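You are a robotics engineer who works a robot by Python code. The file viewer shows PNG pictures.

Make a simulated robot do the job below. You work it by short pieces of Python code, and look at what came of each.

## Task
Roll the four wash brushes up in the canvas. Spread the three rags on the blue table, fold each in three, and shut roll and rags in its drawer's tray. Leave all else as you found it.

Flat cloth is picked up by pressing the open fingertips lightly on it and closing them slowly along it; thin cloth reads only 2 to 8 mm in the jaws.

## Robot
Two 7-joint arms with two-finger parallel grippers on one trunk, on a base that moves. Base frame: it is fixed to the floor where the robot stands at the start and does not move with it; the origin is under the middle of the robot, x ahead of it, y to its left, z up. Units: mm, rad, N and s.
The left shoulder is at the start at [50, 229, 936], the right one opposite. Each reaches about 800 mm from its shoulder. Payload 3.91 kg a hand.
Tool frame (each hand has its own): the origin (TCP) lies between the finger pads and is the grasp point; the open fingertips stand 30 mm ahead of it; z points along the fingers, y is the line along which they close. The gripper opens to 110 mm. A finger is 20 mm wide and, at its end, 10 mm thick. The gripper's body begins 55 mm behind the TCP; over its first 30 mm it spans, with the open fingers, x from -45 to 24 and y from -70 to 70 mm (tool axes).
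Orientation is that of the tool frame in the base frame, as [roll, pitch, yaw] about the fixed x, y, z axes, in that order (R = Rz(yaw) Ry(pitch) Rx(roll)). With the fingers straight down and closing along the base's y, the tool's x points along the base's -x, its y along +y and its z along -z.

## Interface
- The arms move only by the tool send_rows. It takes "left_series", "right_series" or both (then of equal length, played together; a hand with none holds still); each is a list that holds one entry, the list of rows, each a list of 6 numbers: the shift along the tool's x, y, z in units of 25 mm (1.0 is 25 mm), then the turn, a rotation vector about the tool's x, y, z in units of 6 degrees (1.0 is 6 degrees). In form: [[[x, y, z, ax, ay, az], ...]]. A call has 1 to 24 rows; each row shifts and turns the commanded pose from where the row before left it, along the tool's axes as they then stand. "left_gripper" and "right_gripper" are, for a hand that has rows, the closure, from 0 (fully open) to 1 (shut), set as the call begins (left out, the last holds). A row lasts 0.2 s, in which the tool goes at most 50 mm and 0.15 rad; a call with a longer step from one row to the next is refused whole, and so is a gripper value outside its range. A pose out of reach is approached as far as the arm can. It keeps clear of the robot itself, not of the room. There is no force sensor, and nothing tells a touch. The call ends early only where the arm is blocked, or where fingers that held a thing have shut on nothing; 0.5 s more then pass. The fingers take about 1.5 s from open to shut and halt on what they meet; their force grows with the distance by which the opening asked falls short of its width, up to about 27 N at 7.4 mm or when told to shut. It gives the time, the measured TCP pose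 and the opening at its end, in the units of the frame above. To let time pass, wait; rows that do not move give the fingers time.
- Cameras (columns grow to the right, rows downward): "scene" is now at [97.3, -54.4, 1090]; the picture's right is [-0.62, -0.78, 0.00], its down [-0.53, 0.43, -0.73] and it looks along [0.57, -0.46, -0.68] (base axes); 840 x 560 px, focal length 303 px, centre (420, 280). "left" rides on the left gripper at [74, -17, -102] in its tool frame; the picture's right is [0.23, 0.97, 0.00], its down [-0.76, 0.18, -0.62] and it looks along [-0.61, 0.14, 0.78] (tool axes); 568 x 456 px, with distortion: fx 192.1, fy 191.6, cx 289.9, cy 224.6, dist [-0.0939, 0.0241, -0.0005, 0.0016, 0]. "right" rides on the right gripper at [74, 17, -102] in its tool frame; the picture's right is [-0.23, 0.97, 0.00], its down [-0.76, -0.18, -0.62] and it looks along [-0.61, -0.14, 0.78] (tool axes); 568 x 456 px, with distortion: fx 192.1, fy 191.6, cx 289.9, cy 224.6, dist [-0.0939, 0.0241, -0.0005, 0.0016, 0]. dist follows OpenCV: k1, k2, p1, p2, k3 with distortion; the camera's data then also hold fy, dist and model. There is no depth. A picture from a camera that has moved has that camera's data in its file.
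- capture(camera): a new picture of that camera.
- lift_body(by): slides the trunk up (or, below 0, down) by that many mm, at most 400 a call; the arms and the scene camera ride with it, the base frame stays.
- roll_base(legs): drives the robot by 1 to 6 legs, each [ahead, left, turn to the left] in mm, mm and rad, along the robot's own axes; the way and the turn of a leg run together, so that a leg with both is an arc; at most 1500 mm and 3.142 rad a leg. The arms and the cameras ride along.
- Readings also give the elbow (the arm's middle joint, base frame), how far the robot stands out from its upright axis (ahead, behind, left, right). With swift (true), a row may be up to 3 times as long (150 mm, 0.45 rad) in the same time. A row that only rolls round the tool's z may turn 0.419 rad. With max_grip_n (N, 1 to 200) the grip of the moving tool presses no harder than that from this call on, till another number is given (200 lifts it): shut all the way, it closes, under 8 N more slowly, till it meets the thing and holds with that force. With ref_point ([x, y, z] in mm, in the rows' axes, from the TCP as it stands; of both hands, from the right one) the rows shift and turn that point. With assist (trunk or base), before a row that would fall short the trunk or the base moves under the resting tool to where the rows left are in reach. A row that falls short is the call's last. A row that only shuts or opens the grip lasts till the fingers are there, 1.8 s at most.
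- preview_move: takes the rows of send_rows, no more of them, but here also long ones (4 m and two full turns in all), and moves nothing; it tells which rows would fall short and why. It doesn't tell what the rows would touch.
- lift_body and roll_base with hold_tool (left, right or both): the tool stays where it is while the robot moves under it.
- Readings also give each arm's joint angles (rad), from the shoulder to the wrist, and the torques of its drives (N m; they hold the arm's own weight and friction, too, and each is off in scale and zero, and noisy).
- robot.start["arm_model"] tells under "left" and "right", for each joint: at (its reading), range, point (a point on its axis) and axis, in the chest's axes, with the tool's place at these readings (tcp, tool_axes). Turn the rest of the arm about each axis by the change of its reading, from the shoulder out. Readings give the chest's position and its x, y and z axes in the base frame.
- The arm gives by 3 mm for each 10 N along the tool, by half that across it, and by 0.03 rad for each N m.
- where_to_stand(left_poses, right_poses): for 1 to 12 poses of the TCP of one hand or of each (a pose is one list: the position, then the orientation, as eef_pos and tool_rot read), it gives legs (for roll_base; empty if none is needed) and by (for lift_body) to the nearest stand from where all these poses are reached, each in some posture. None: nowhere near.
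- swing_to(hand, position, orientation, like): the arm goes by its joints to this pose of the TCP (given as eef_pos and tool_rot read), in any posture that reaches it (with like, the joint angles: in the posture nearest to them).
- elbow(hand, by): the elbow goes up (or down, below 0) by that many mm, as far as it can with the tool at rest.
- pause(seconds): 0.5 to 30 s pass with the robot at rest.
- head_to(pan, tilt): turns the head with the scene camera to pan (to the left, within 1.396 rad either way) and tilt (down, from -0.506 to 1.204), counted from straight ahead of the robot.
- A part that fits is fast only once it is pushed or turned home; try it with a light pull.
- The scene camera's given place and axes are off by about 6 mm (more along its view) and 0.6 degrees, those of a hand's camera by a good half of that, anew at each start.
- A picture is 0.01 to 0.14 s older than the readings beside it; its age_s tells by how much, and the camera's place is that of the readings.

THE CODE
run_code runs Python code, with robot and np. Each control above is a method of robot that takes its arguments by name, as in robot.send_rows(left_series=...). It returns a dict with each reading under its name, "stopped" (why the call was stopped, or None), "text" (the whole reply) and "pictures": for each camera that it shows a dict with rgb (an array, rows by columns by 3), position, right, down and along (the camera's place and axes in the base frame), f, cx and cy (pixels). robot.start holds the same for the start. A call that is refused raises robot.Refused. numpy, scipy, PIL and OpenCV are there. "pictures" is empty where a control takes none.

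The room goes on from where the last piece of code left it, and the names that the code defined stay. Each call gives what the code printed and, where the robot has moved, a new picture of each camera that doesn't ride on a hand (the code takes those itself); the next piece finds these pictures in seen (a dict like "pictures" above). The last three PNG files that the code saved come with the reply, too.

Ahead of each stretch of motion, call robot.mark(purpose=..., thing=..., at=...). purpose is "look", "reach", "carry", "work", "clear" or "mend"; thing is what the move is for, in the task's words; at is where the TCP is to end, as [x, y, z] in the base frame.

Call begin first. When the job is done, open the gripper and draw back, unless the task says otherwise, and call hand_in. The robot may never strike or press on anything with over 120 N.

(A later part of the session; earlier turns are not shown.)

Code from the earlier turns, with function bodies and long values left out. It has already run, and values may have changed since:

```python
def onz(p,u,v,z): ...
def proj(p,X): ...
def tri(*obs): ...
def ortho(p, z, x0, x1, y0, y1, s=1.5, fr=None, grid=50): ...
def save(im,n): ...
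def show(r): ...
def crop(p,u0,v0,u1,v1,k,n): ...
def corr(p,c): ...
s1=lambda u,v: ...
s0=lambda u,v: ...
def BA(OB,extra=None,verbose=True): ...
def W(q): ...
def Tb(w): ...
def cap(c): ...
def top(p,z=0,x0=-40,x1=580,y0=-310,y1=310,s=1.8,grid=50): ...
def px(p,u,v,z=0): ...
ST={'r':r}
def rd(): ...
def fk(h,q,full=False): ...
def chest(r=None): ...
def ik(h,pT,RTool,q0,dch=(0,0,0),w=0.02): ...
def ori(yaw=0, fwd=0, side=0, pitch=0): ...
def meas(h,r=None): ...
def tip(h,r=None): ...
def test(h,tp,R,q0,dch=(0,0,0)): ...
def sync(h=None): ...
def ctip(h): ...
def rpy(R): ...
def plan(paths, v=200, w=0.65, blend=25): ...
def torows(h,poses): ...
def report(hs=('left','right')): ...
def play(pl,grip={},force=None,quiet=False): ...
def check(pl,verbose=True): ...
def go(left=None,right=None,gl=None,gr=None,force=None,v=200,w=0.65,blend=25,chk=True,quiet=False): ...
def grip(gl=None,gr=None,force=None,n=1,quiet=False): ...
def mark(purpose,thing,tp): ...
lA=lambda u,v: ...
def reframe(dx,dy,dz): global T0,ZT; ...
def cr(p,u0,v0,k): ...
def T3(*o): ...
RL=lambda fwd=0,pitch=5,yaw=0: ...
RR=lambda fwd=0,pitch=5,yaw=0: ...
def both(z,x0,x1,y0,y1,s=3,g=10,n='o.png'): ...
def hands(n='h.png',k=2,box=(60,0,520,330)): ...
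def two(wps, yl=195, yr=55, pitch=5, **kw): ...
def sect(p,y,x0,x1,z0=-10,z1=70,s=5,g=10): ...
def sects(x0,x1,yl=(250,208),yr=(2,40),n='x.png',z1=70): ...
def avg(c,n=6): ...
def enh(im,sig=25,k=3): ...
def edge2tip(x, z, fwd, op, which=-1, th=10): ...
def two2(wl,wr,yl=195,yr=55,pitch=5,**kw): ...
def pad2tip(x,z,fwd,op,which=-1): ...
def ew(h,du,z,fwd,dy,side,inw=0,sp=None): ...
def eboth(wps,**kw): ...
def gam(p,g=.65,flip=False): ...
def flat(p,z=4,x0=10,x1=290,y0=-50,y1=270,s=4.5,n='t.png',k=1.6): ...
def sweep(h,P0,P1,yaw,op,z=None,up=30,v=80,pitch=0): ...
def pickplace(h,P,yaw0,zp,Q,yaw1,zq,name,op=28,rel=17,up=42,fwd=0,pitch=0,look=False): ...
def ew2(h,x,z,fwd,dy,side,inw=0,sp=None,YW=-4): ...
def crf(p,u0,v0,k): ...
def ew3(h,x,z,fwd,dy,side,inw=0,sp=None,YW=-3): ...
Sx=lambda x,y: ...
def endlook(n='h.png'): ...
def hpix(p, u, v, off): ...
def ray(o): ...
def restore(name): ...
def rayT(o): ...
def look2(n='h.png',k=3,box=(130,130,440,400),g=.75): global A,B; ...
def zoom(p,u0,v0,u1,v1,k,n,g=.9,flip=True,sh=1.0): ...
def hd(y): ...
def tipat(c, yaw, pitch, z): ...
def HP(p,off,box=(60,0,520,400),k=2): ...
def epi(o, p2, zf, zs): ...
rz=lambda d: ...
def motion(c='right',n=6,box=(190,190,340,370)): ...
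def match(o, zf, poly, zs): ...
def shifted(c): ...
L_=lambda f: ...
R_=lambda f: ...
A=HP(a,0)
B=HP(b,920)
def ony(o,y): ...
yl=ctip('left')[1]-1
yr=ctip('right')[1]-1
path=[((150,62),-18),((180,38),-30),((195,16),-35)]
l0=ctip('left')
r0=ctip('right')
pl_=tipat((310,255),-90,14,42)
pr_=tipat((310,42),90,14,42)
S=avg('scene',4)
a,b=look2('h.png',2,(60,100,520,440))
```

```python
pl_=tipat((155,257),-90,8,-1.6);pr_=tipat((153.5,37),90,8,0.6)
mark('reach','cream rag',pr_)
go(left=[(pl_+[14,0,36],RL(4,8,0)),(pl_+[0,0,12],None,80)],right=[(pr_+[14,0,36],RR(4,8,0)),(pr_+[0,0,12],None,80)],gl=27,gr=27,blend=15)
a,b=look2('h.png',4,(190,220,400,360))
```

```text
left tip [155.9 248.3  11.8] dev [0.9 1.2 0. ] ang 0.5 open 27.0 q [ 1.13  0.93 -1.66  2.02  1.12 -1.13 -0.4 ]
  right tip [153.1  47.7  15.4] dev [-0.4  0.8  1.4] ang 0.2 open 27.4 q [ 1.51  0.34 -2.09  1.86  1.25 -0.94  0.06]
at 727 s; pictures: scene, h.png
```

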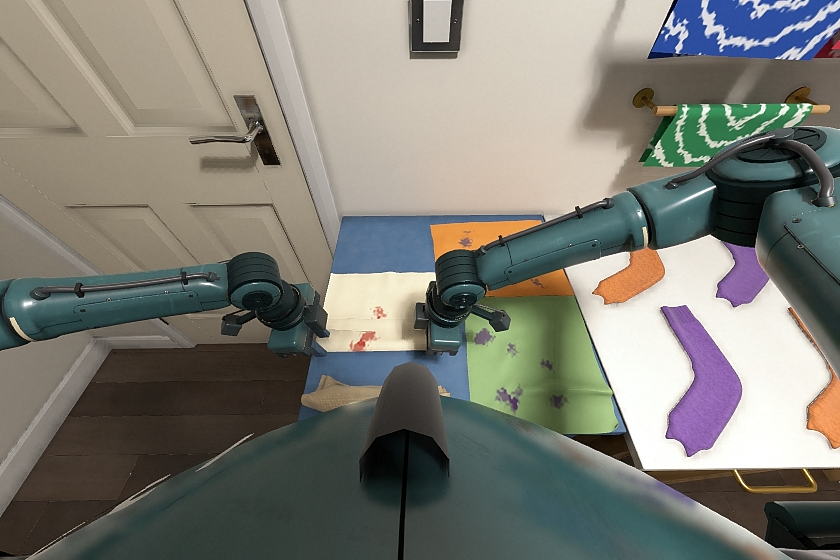

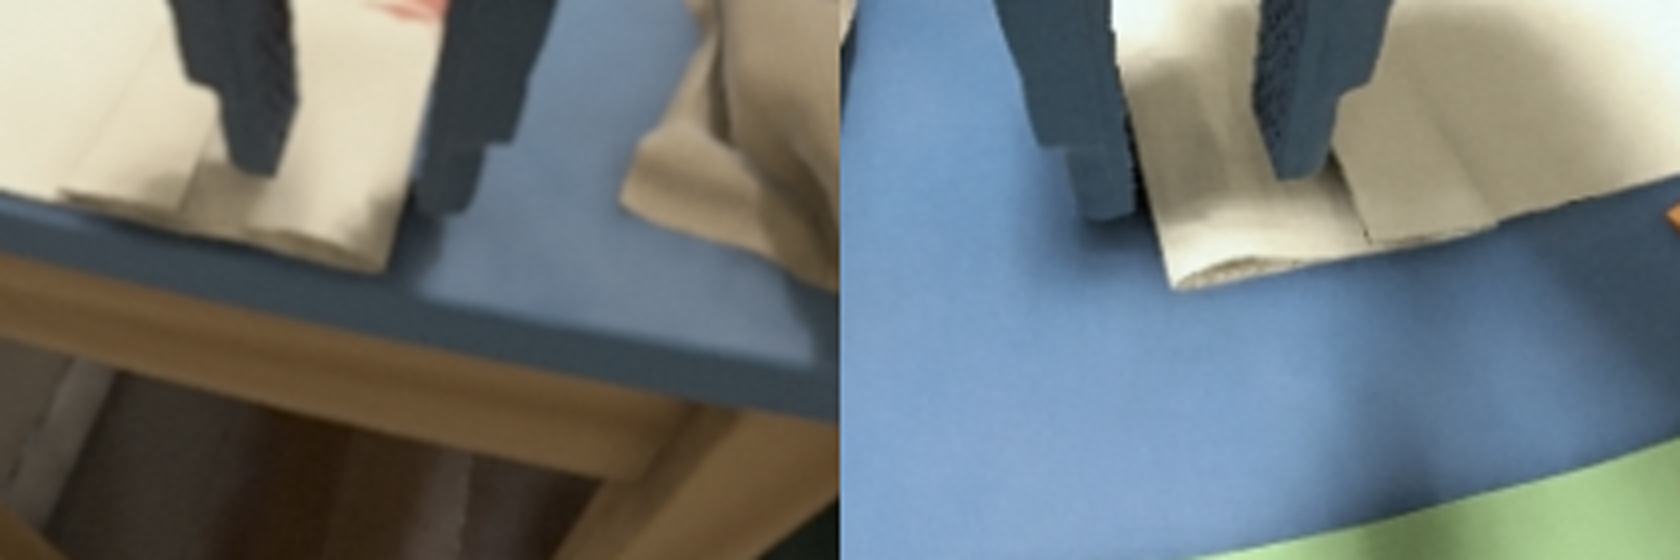

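```python
go(left=[(pl_,None,40)],right=[(pr_+[0.5,0,0],None,40)])
go(left=[(pl_+[4,0,0],None,10)],right=[(pr_+[4.5,0,0],None,10)],gl=0,gr=0,force=20)
grip(0,0,20)
a,b=look2('h.png',4,(190,220,400,360))
```

```text
left tip [156.6 247.2   2.3] dev [1.6 0.1 2.5] ang 0.5 open 27.0 q [ 1.11  0.92 -1.67  1.99  1.1  -1.11 -0.41]
  right tip [153.6  47.4   3.8] dev [-0.4  0.5  1.8] ang 0.3 open 27.4 q [ 1.48  0.33 -2.1   1.83  1.23 -0.92  0.06]
  left tip [160.9 246.7   3. ] dev [ 1.9 -0.4  3.2] ang 0.5 open 2.2 q [ 1.11  0.91 -1.66  1.98  1.12 -1.11 -0.42]
  right tip [157.8  48.3   4.6] dev [-0.2  1.4  2.6] ang 0.4 open 2.2 q [ 1.48  0.33 -2.09  1.82  1.25 -0.92  0.03]
  left tip [160.8 246.7   3. ] dev [ 1.8 -0.4  3.2] ang 0.5 open 2.2 q [ 1.11  0.91 -1.66  1.98  1.12 -1.11 -0.42]
  right tip [157.7  48.4   4.6] dev [-0.3  1.4  2.6] ang 0.2 open 2.6 q [ 1.48  0.33 -2.09  1.82  1.24 -0.92  0.04]
at 730 s; pictures: scene, h.png
```

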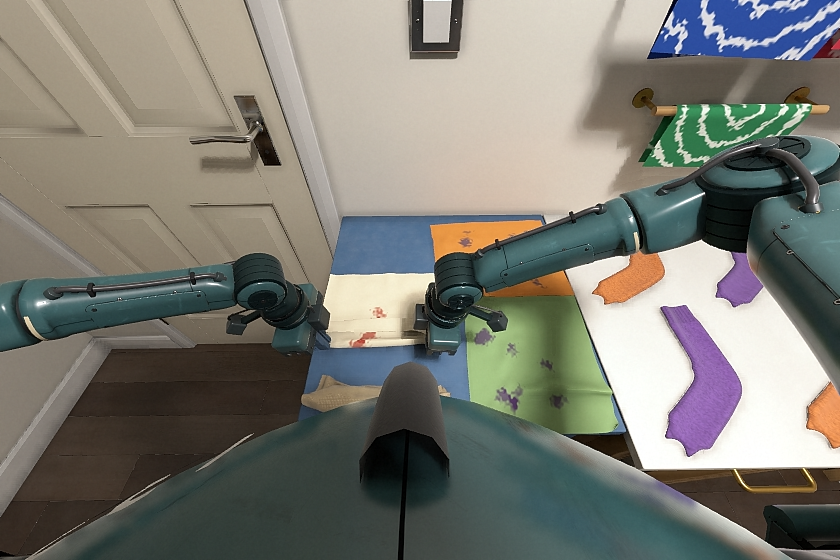

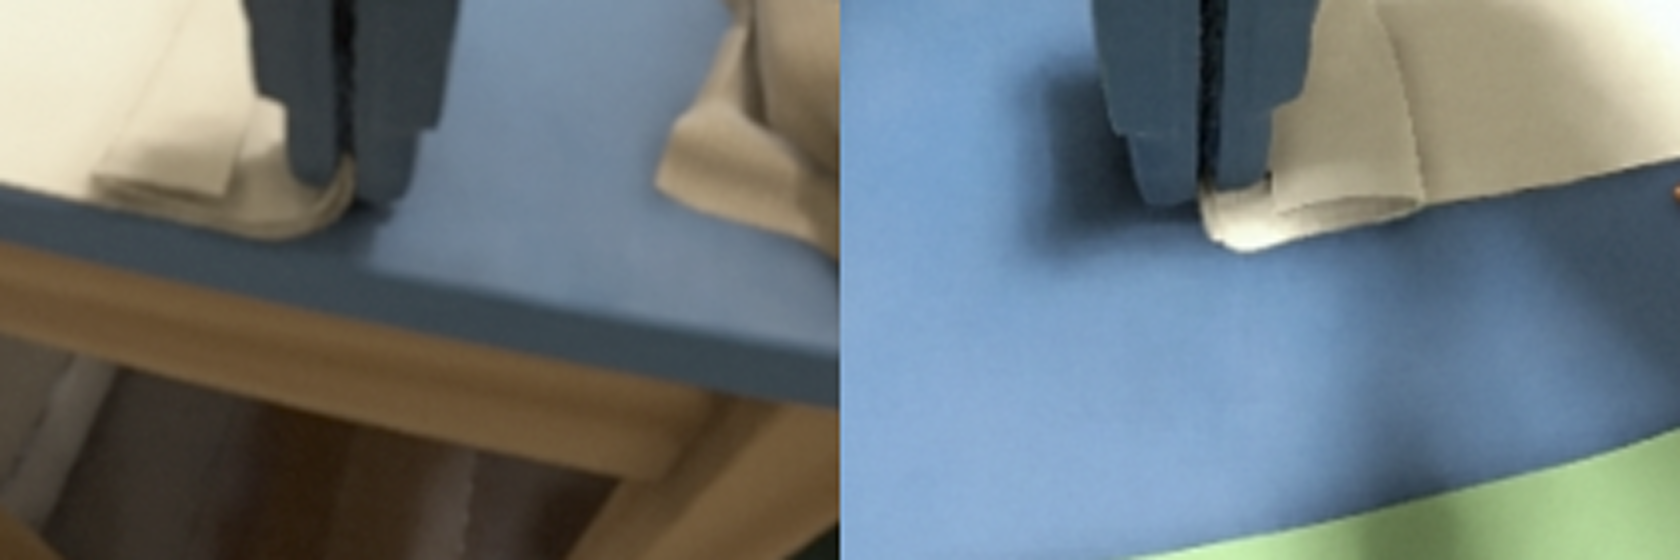

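```python
yl=ctip('left')[1]-2;yr=ctip('right')[1]-2
path=[((140,45),4,90),((120,102),-10,90),((142,97),-32,120)]
mark('work','cream rag',(142,yr,99))
go(left=[((x,yl,z),RL(f,10,0),v) for (x,z),f,v in path],right=[((x,yr,z+2),RR(f,10,0),v) for (x,z),f,v in path],blend=8)
S=avg('scene',4)
flat(S,3,20,440,-30,330,2.5,'t.png',1.2)
a,b=look2('h.png',2,(60,100,520,440))
```

```text
left tip [143.3 246.5  97.9] dev [1.3 1.4 0.9] ang 0.6 open 2.2 q [ 1.27  0.78 -1.56  1.63  1.89 -1.61 -0.67]
  right tip [141.4  45.5 100.2] dev [-0.6  0.6  1.2] ang 0.0 open 2.6 q [ 1.48  0.35 -1.83  1.48  2.1  -1.37 -0.52]
at 733 s; pictures: scene, t.png, h.png
```

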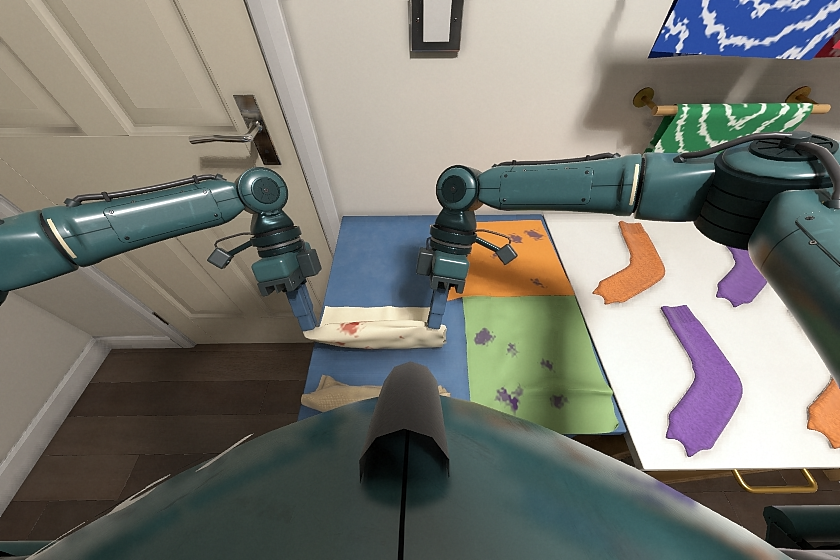

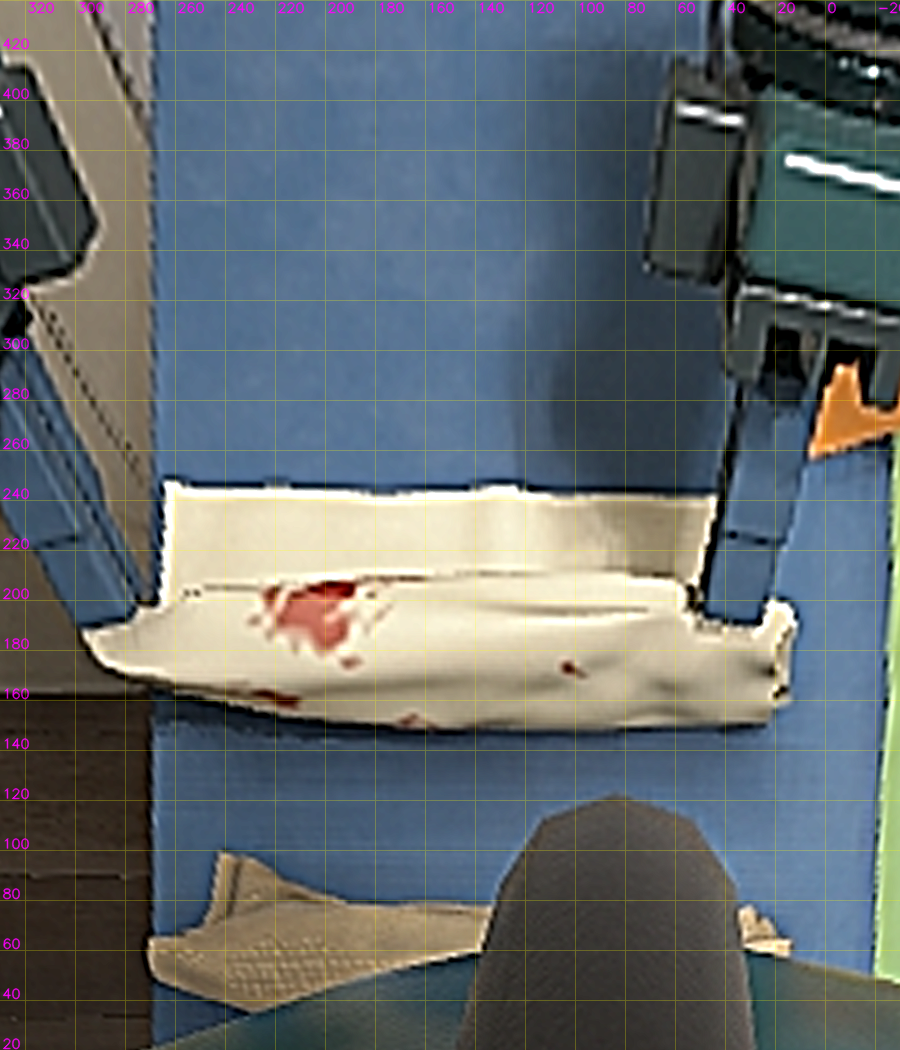

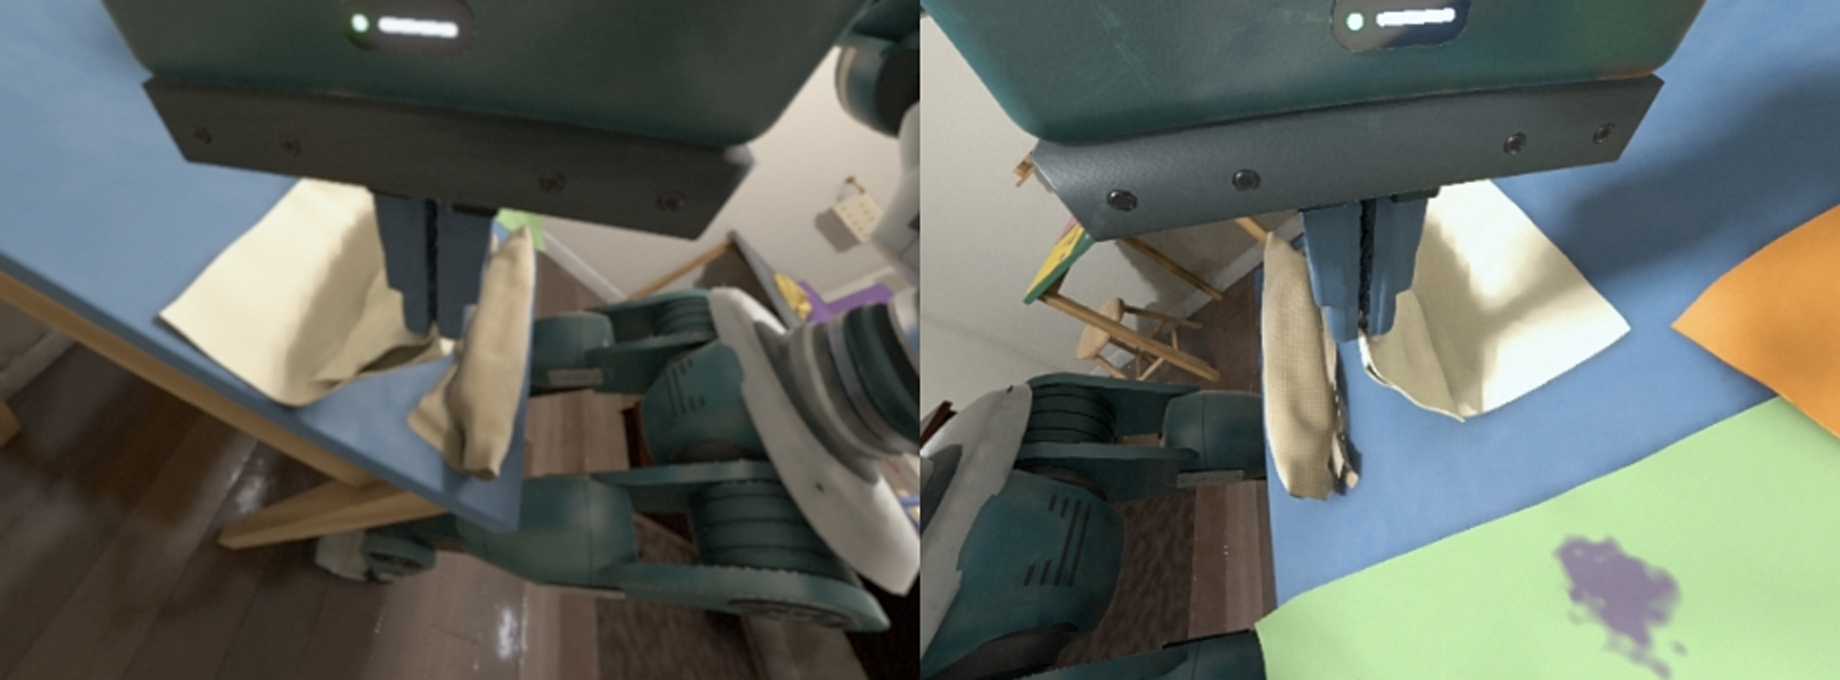

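```python
a=avg('left',8);b=avg('right',8)
ZA=zoom(a,160,210,300,320,9,'za.png',.8,True,.8)
ZB=zoom(b,260,210,400,320,9,'zb.png',1.2,True,.8)
```

```text
at 733 s; pictures: za.png, zb.png
```

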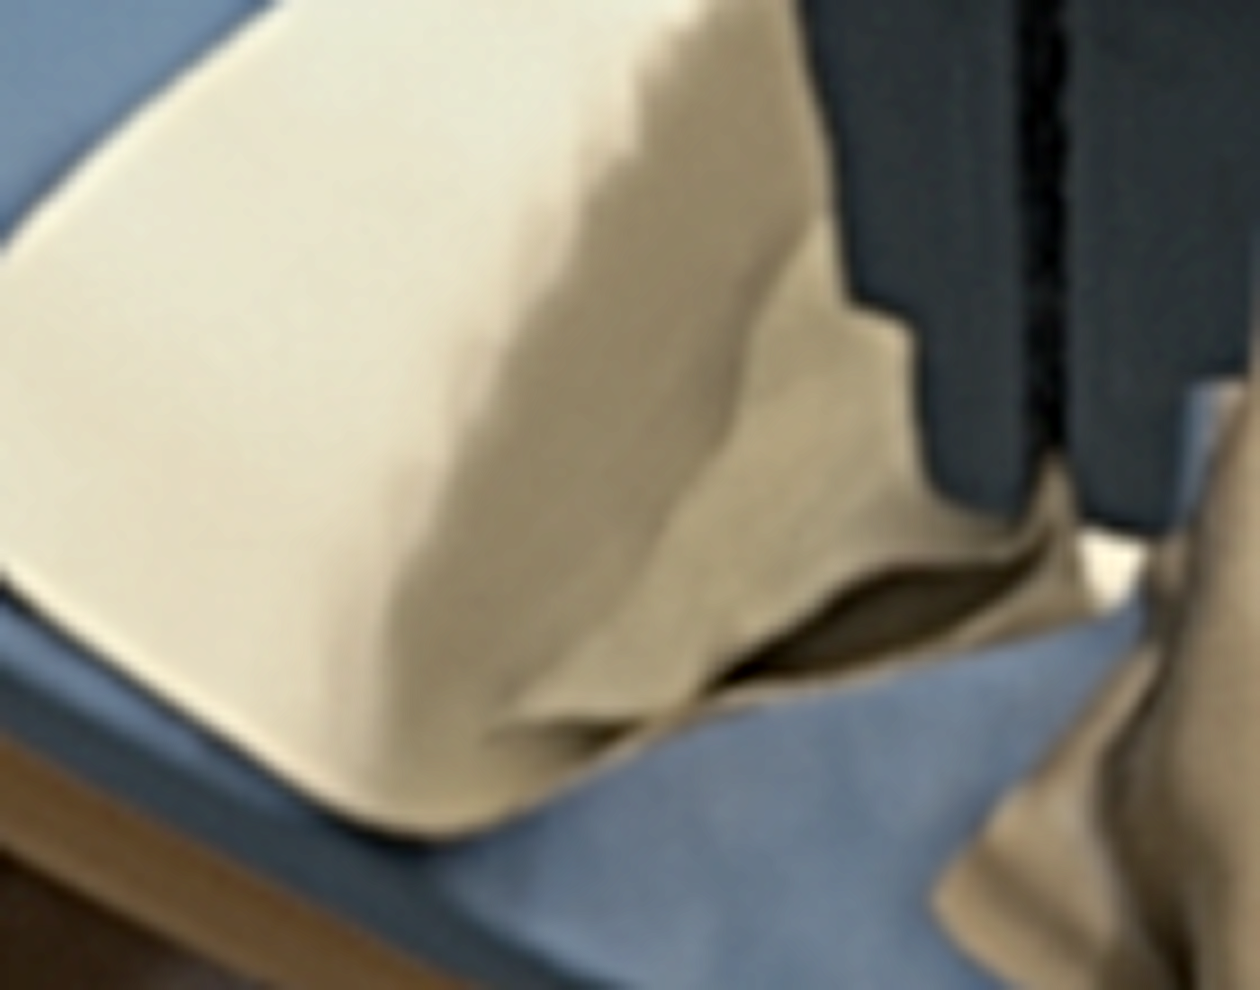

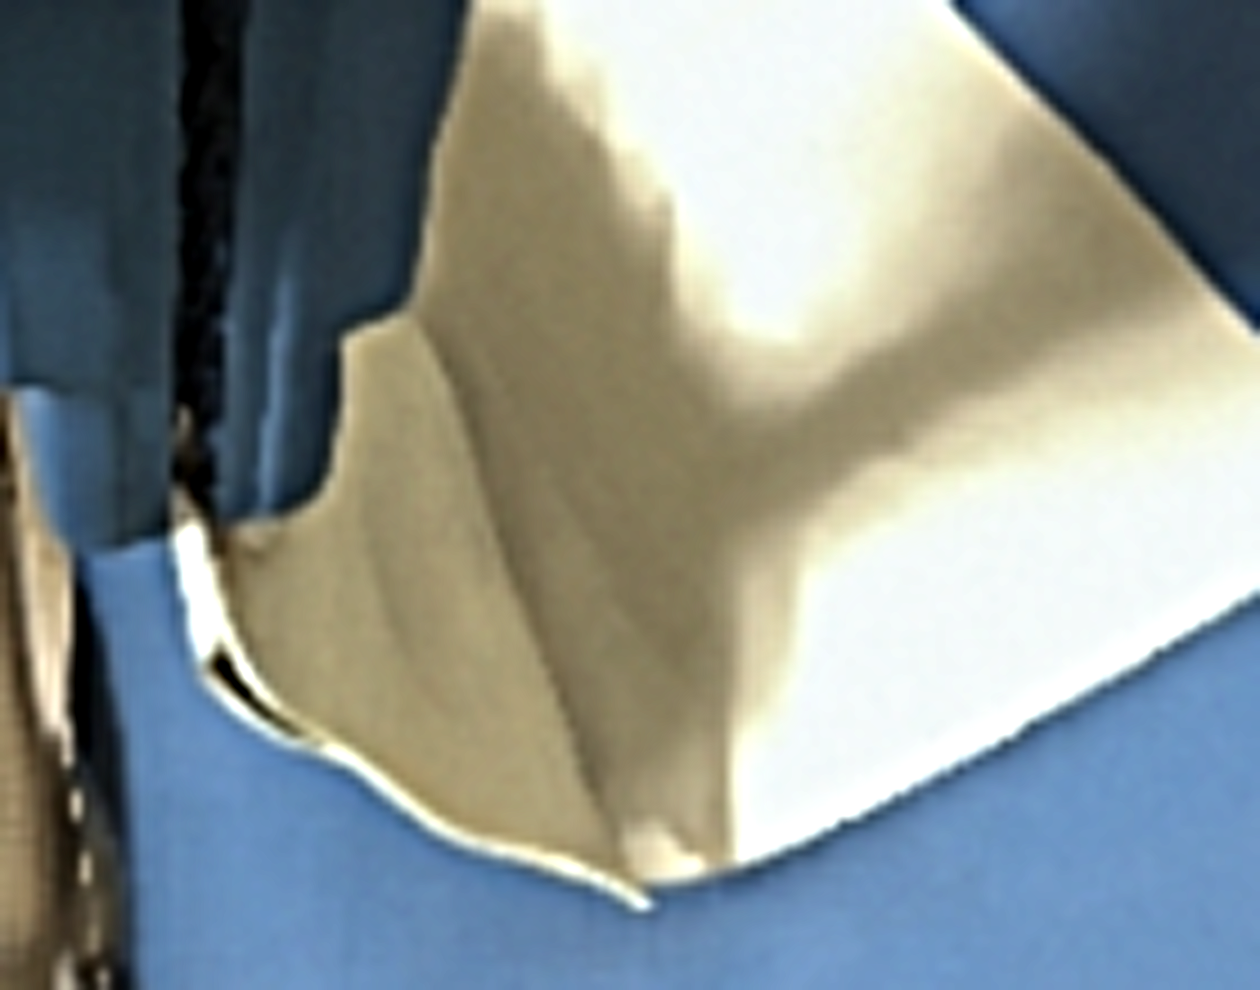

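```python
for uv in [(185,500),(215,670),(320,750),(450,840),(650,908),(740,862)]: print('R',ony(ZB(*uv),24))
for uv in [(1050,500),(880,570),(700,690),(490,725),(430,835)]: print('L',ony(ZA(*uv),265))
```

```text
R [149.  24. 117.]
R [139.  24.  96.]
R [138.  24.  77.]
R [137.  24.  49.]
R [144.  24.  10.]
R [156.  24.   9.]
L [149. 265. 109.]
L [153. 265.  90.]
L [156. 265.  58.]
L [168. 265.  29.]
L [164. 265.  -5.]
at 733 s; pictures: none, as the robot has not moved
```

```python
yl=ctip('left')[1];yr=ctip('right')[1]+2
path=[((154,84),-32),((187,72),-35),((214,47),-37),((228,18),-38)]
mark('work','cream rag',(228,yr,20))
go(left=[((x+1.5,yl,z),RL(f,10,0),70) for (x,z),f in path],right=[((x-1.5,yr,z+2),RR(f,10,0),70) for (x,z),f in path],blend=12)
S=avg('scene',4)
flat(S,3,20,440,-30,330,2.5,'t.png',1.2)
a,b=look2('h.png',3,(150,200,450,400))
```

```text
left tip [230.2 245.7  18.6] dev [0.7 0.6 0.6] ang 0.7 open 2.2 q [ 1.19  0.37 -1.59  0.8   1.88 -1.73 -1.09]
  right tip [226.5  47.4  21.4] dev [-0.   0.5  1.4] ang 0.3 open 2.6 q [ 1.26 -0.04 -1.83  0.53  2.12 -1.65 -1.  ]
at 735 s; pictures: scene, t.png, h.png
```

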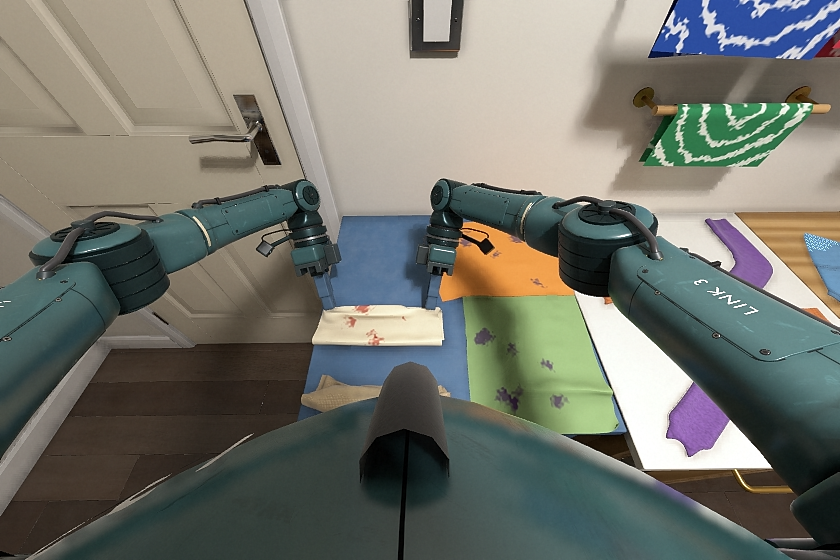

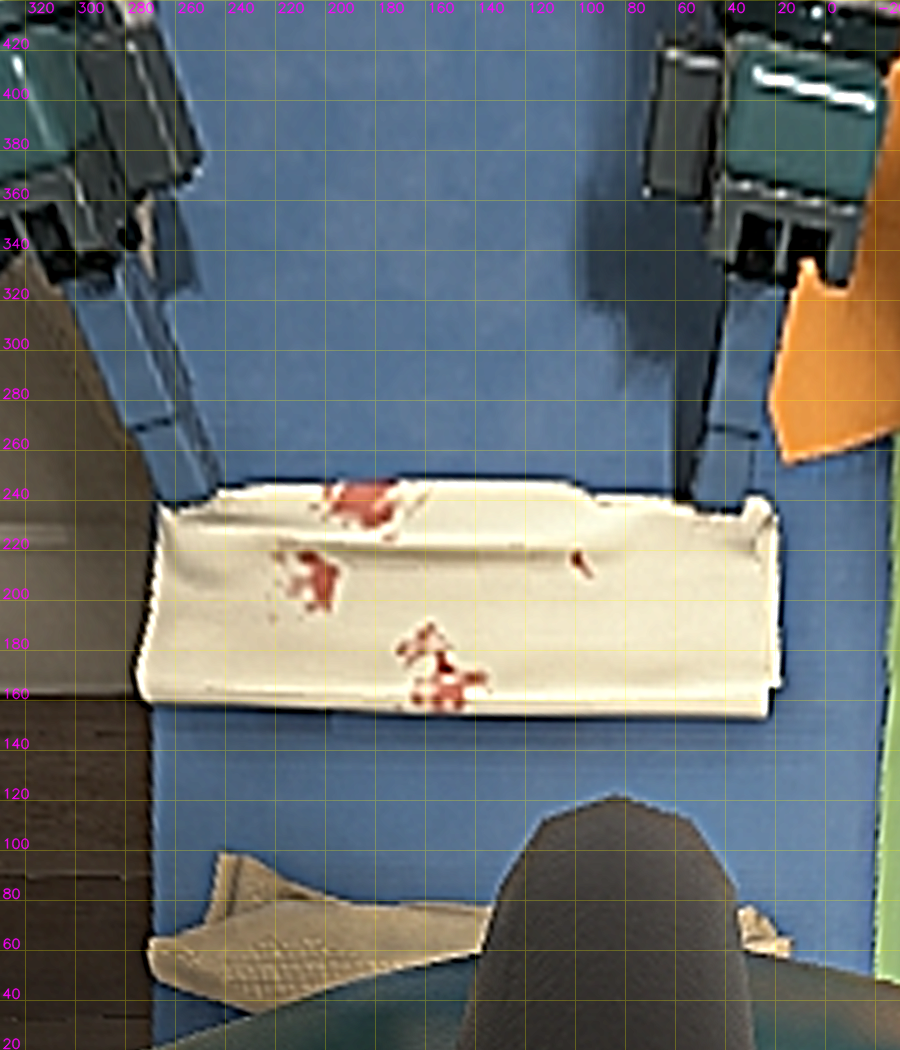

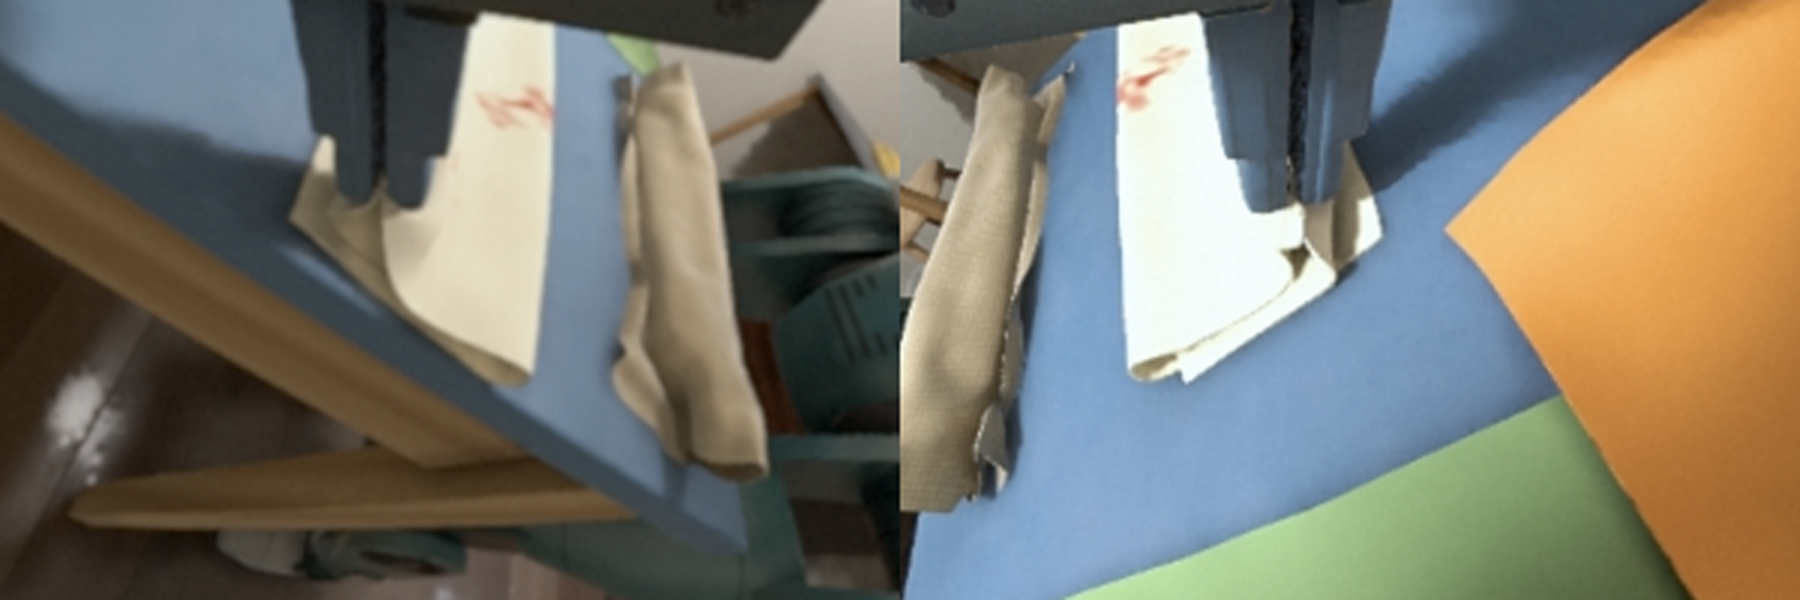

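```python
l0=ctip('left')+[7,0,0];r0=ctip('right')+[7,0,0]
go(left=[(l0,None,40)],right=[(r0,None,40)],quiet=True)
mark('clear','cream rag',r0+[30,0,50])
go(left=[(l0+[3,0,3],None,10)],right=[(r0+[3,0,3],None,10)],gl=24,gr=24,quiet=True)
go(left=[(l0+[26,0,24],RL(-28,10),80),((215,225,85),RL(0,14))],right=[(r0+[26,0,24],RR(-28,10),80),((215,10,85),RR(0,14))],gl=36,gr=36)
S=avg('scene',4)
flat(S,3,-20,545,-290,310,2.0,'t.png',1.2)
a,b=look2('h.png',2,(60,100,520,440))
```

```text
left tip [216.9 225.9  85.4] dev [1.9 0.9 0.4] ang 0.3 open 36.3 q [ 1.31  0.85 -1.59  1.83  1.49 -1.2  -0.6 ]
  right tip [215.3  10.1  86.1] dev [0.3 0.1 1.1] ang 0.3 open 35.5 q [ 1.64  0.52 -2.    1.76  1.65 -0.94 -0.39]
at 739 s; pictures: scene, t.png, h.png
```

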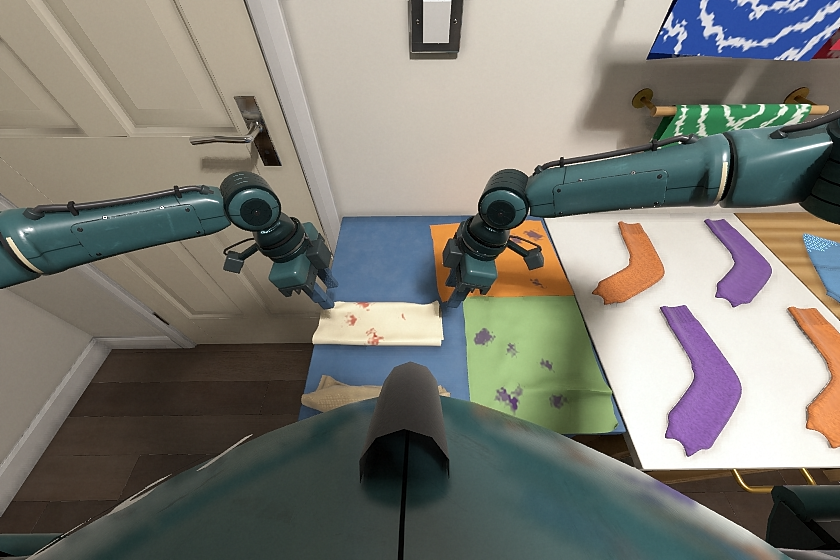

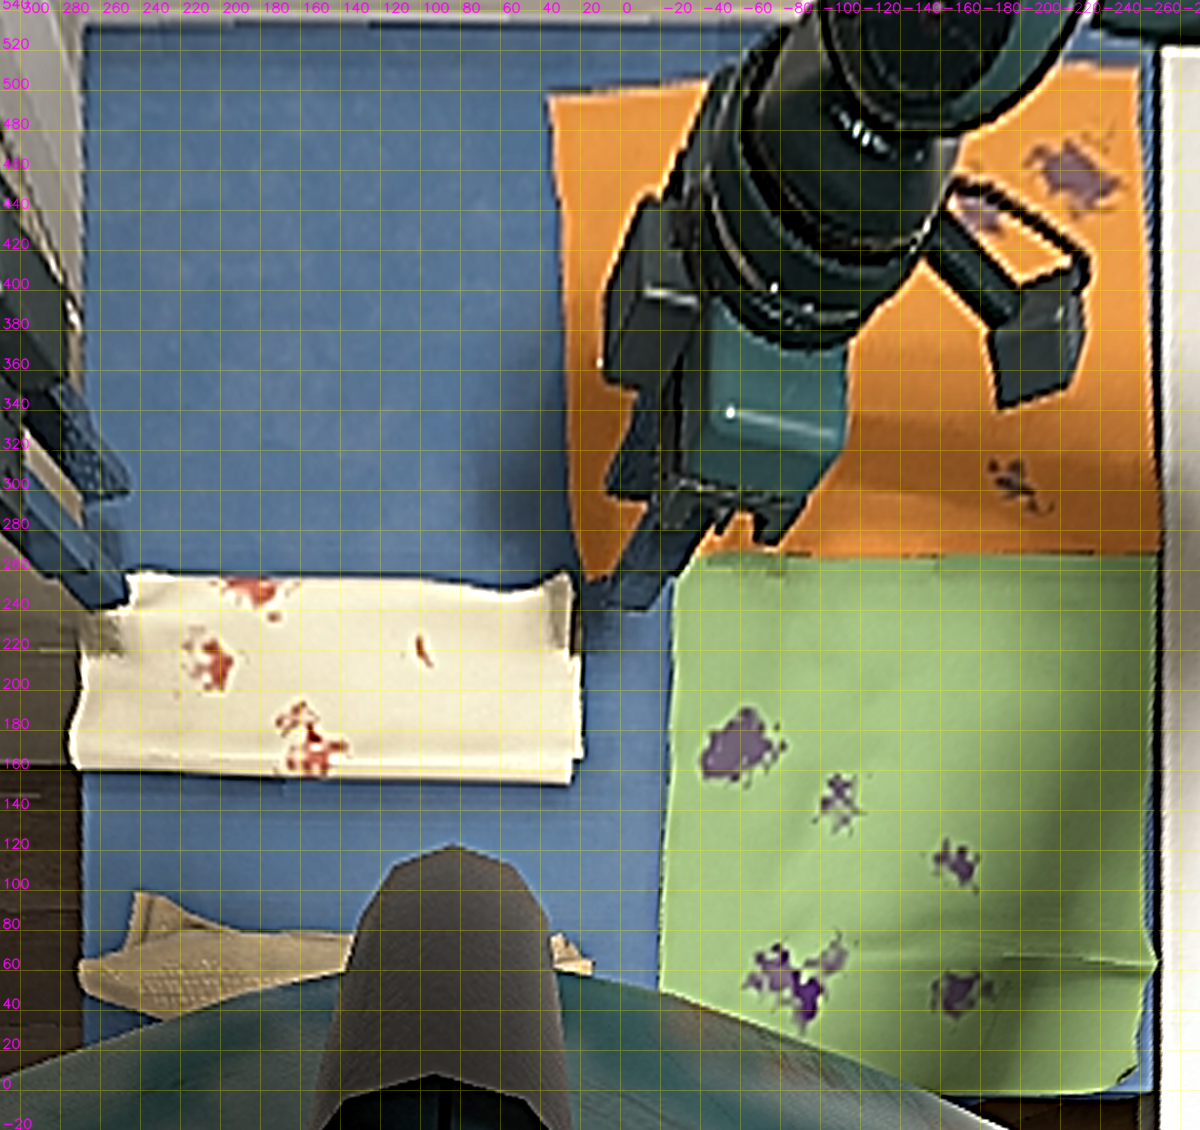

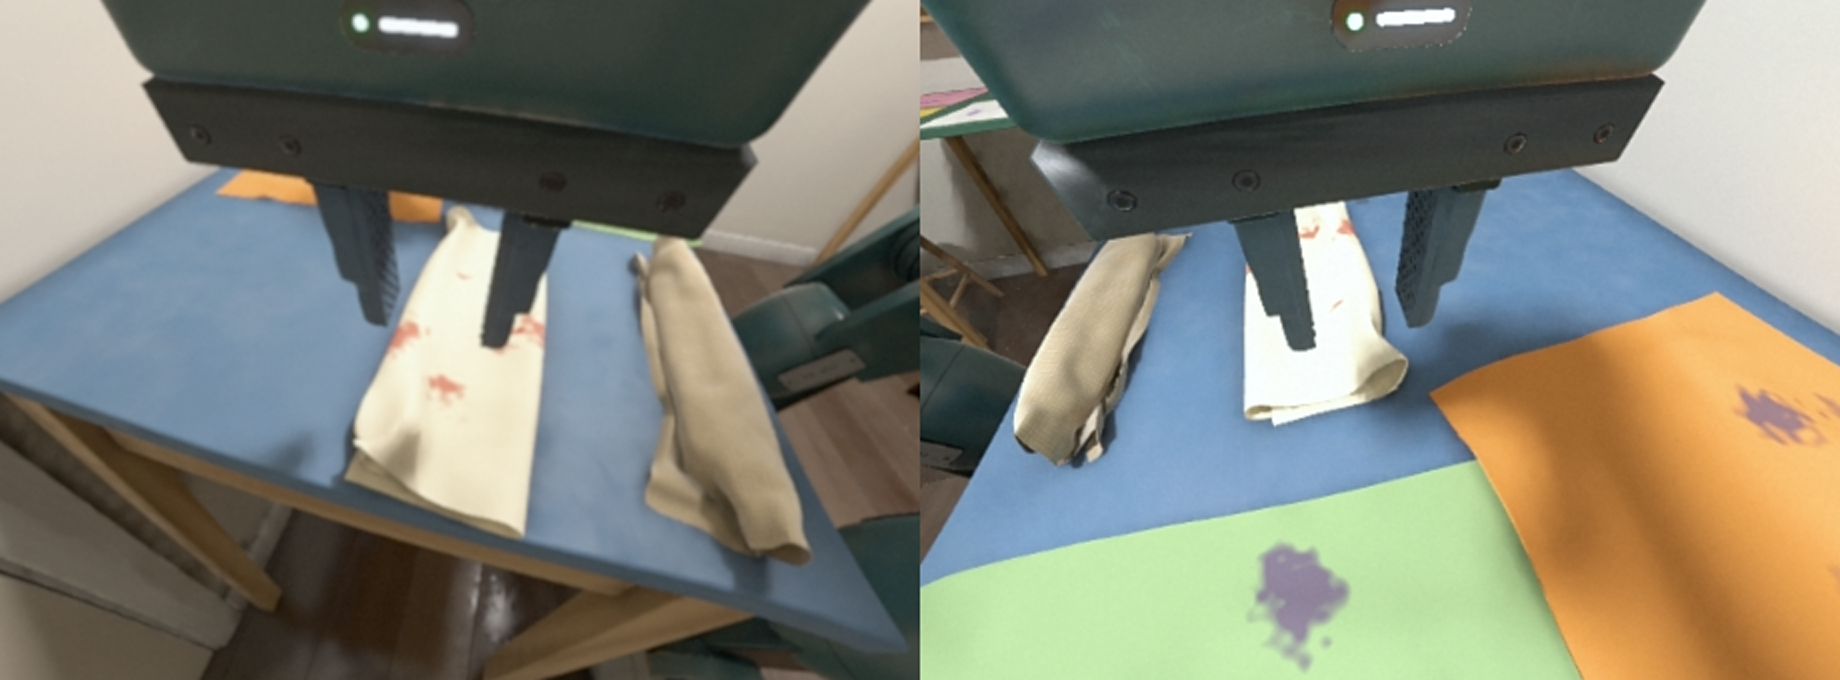

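```python
pl_=tipat((25,-34),-90,14,42);pr_=tipat((25,-246),90,14,42)
mark('reach','green rag',pr_)
r=robot.roll_base(legs=[[0,-125,0]]);ST['r']=r;sync();print(r['stopped'],Tb(chest()[0]),r['robot x, y, heading'])
go(left=[(pl_+[30,20,35],RL(0,14)),(pl_,None)],right=[(pr_+[30,15,35],RR(0,14)),(pr_,None)])
S=avg('scene',4)
a,b=look2('h.png',2,(60,100,520,440))
```

```text
None [-223.15  -49.52  408.1 ] [244.5, -321.2, -0.325]
  left tip [ 24.6 -44.8  45.2] dev [-0.4 -1.1  0.7] ang 0.2 open 36.3 q [ 1.13  0.48 -1.76  2.25  0.95 -1.29  0.27]
  right tip [  25.8 -236.2   44.5] dev [0.8 0.1 0.1] ang 0.3 open 35.5 q [ 1.48  1.15 -2.18  2.43  1.03 -0.93 -0.18]
at 743 s; pictures: scene, h.png
```

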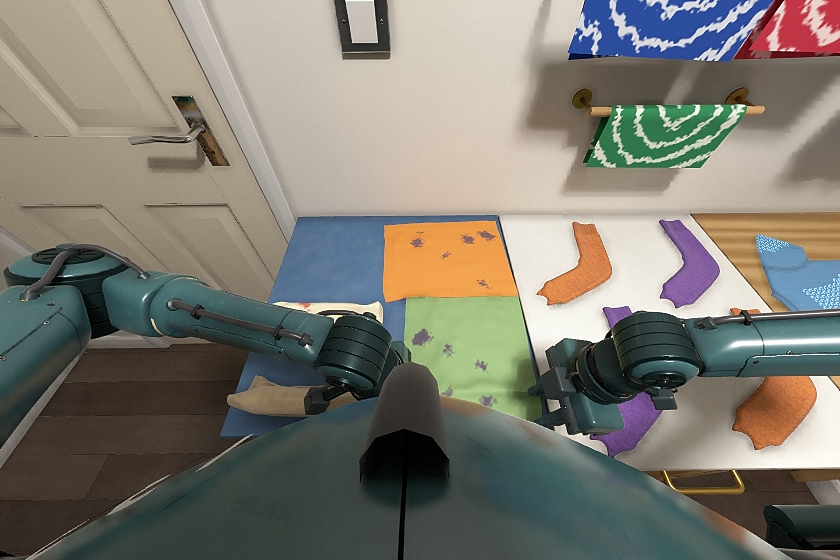

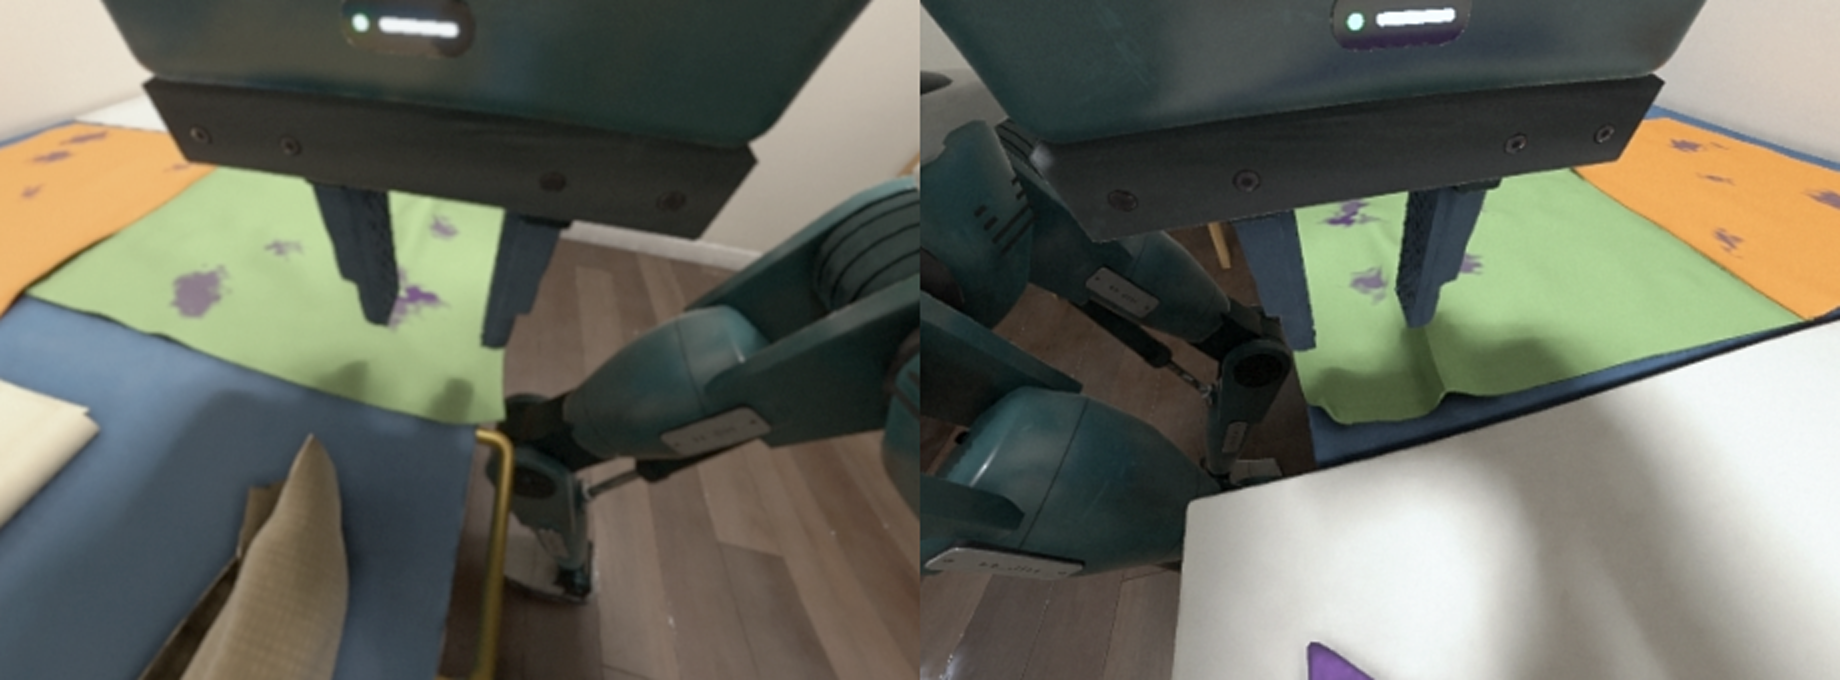

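```python
print('L corner',px(*A(505,419),1).round(1),'edge',px(*A(504,350),1).round(1),px(*A(420,417),1).round(1),'table edge',px(*A(474,432),0).round(1),px(*A(440,660),0).round(1),'far',px(*A(22,294),2).round(1))
print('R',px(*B(1309,404),1).round(1),px(*B(1335,420),1).round(1),px(*B(1296,355),1).round(1),px(*B(1420,420),1).round(1),'table',px(*B(1314,465),0).round(1),'far',px(*B(1806,320),2).round(1))
b=avg('right',8)
ZB=zoom(b,220,250,360,350,9,'zb.png',.7,True,.8)
```

```text
L corner [-11.6 -31.3   1. ] edge [ -7.5 -70.7   1. ] [ 25.4 -22.9   1. ] table edge [  1.  -22.4   0. ] [-0.6 52.8  0. ] far [271.8 -31.9   2. ]
R [   0.9 -242.5    1. ] [  10.8 -253.1    1. ] [  -1.6 -213.1    1. ] [  46.2 -262.6    1. ] table [  -1.  -269.9    0. ] far [ 269.2 -269.     2. ]
at 743 s; pictures: zb.png
```

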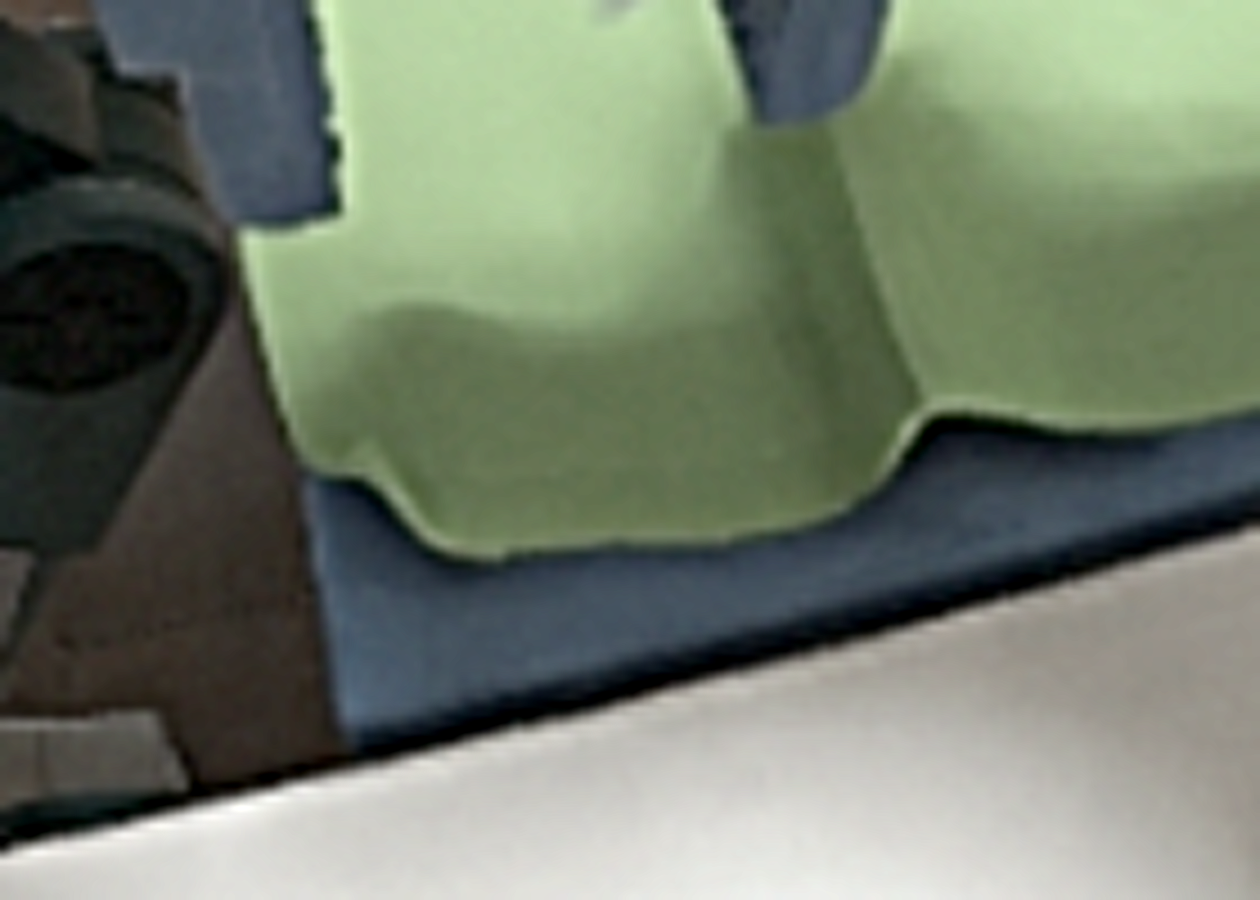

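```python
pl_=tipat((22,-36),-88,14,-2.3);pr_=tipat((27,-243),92,14,-0.9)
mark('reach','green rag',pr_)
go(left=[(pl_+[0,0,12],RL(0,14,2)),(pl_,None,40)],right=[(pr_+[0,0,12],RR(0,14,2)),(pr_,None,40)],blend=5,gl=33)
grip(0,0,20)
S=avg('scene',4)
flat(S,3,20,540,-330,80,2.2,'t.png',1.2)
a,b=look2('h.png',3,(150,200,450,400))
```

```text
left tip [ 22.3 -47.1   4.6] dev [-0.1 -1.4  4.5] ang 0.3 open 32.9 q [ 1.05  0.46 -1.82  2.17  0.84 -1.24  0.28]
  right tip [  27.1 -232.7    4.8] dev [0.4 0.6 3.3] ang 0.1 open 35.5 q [ 1.33  1.09 -2.14  2.33  0.95 -0.88 -0.2 ]
  left tip [ 21.7 -47.5   4.7] dev [-0.6 -1.8  4.6] ang 0.2 open 2.2 q [ 1.04  0.47 -1.81  2.17  0.84 -1.23  0.28]
  right tip [  27.  -232.5    4.8] dev [0.4 0.8 3.3] ang 0.2 open 2.6 q [ 1.33  1.08 -2.14  2.33  0.96 -0.88 -0.21]
at 746 s; pictures: scene, t.png, h.png
```

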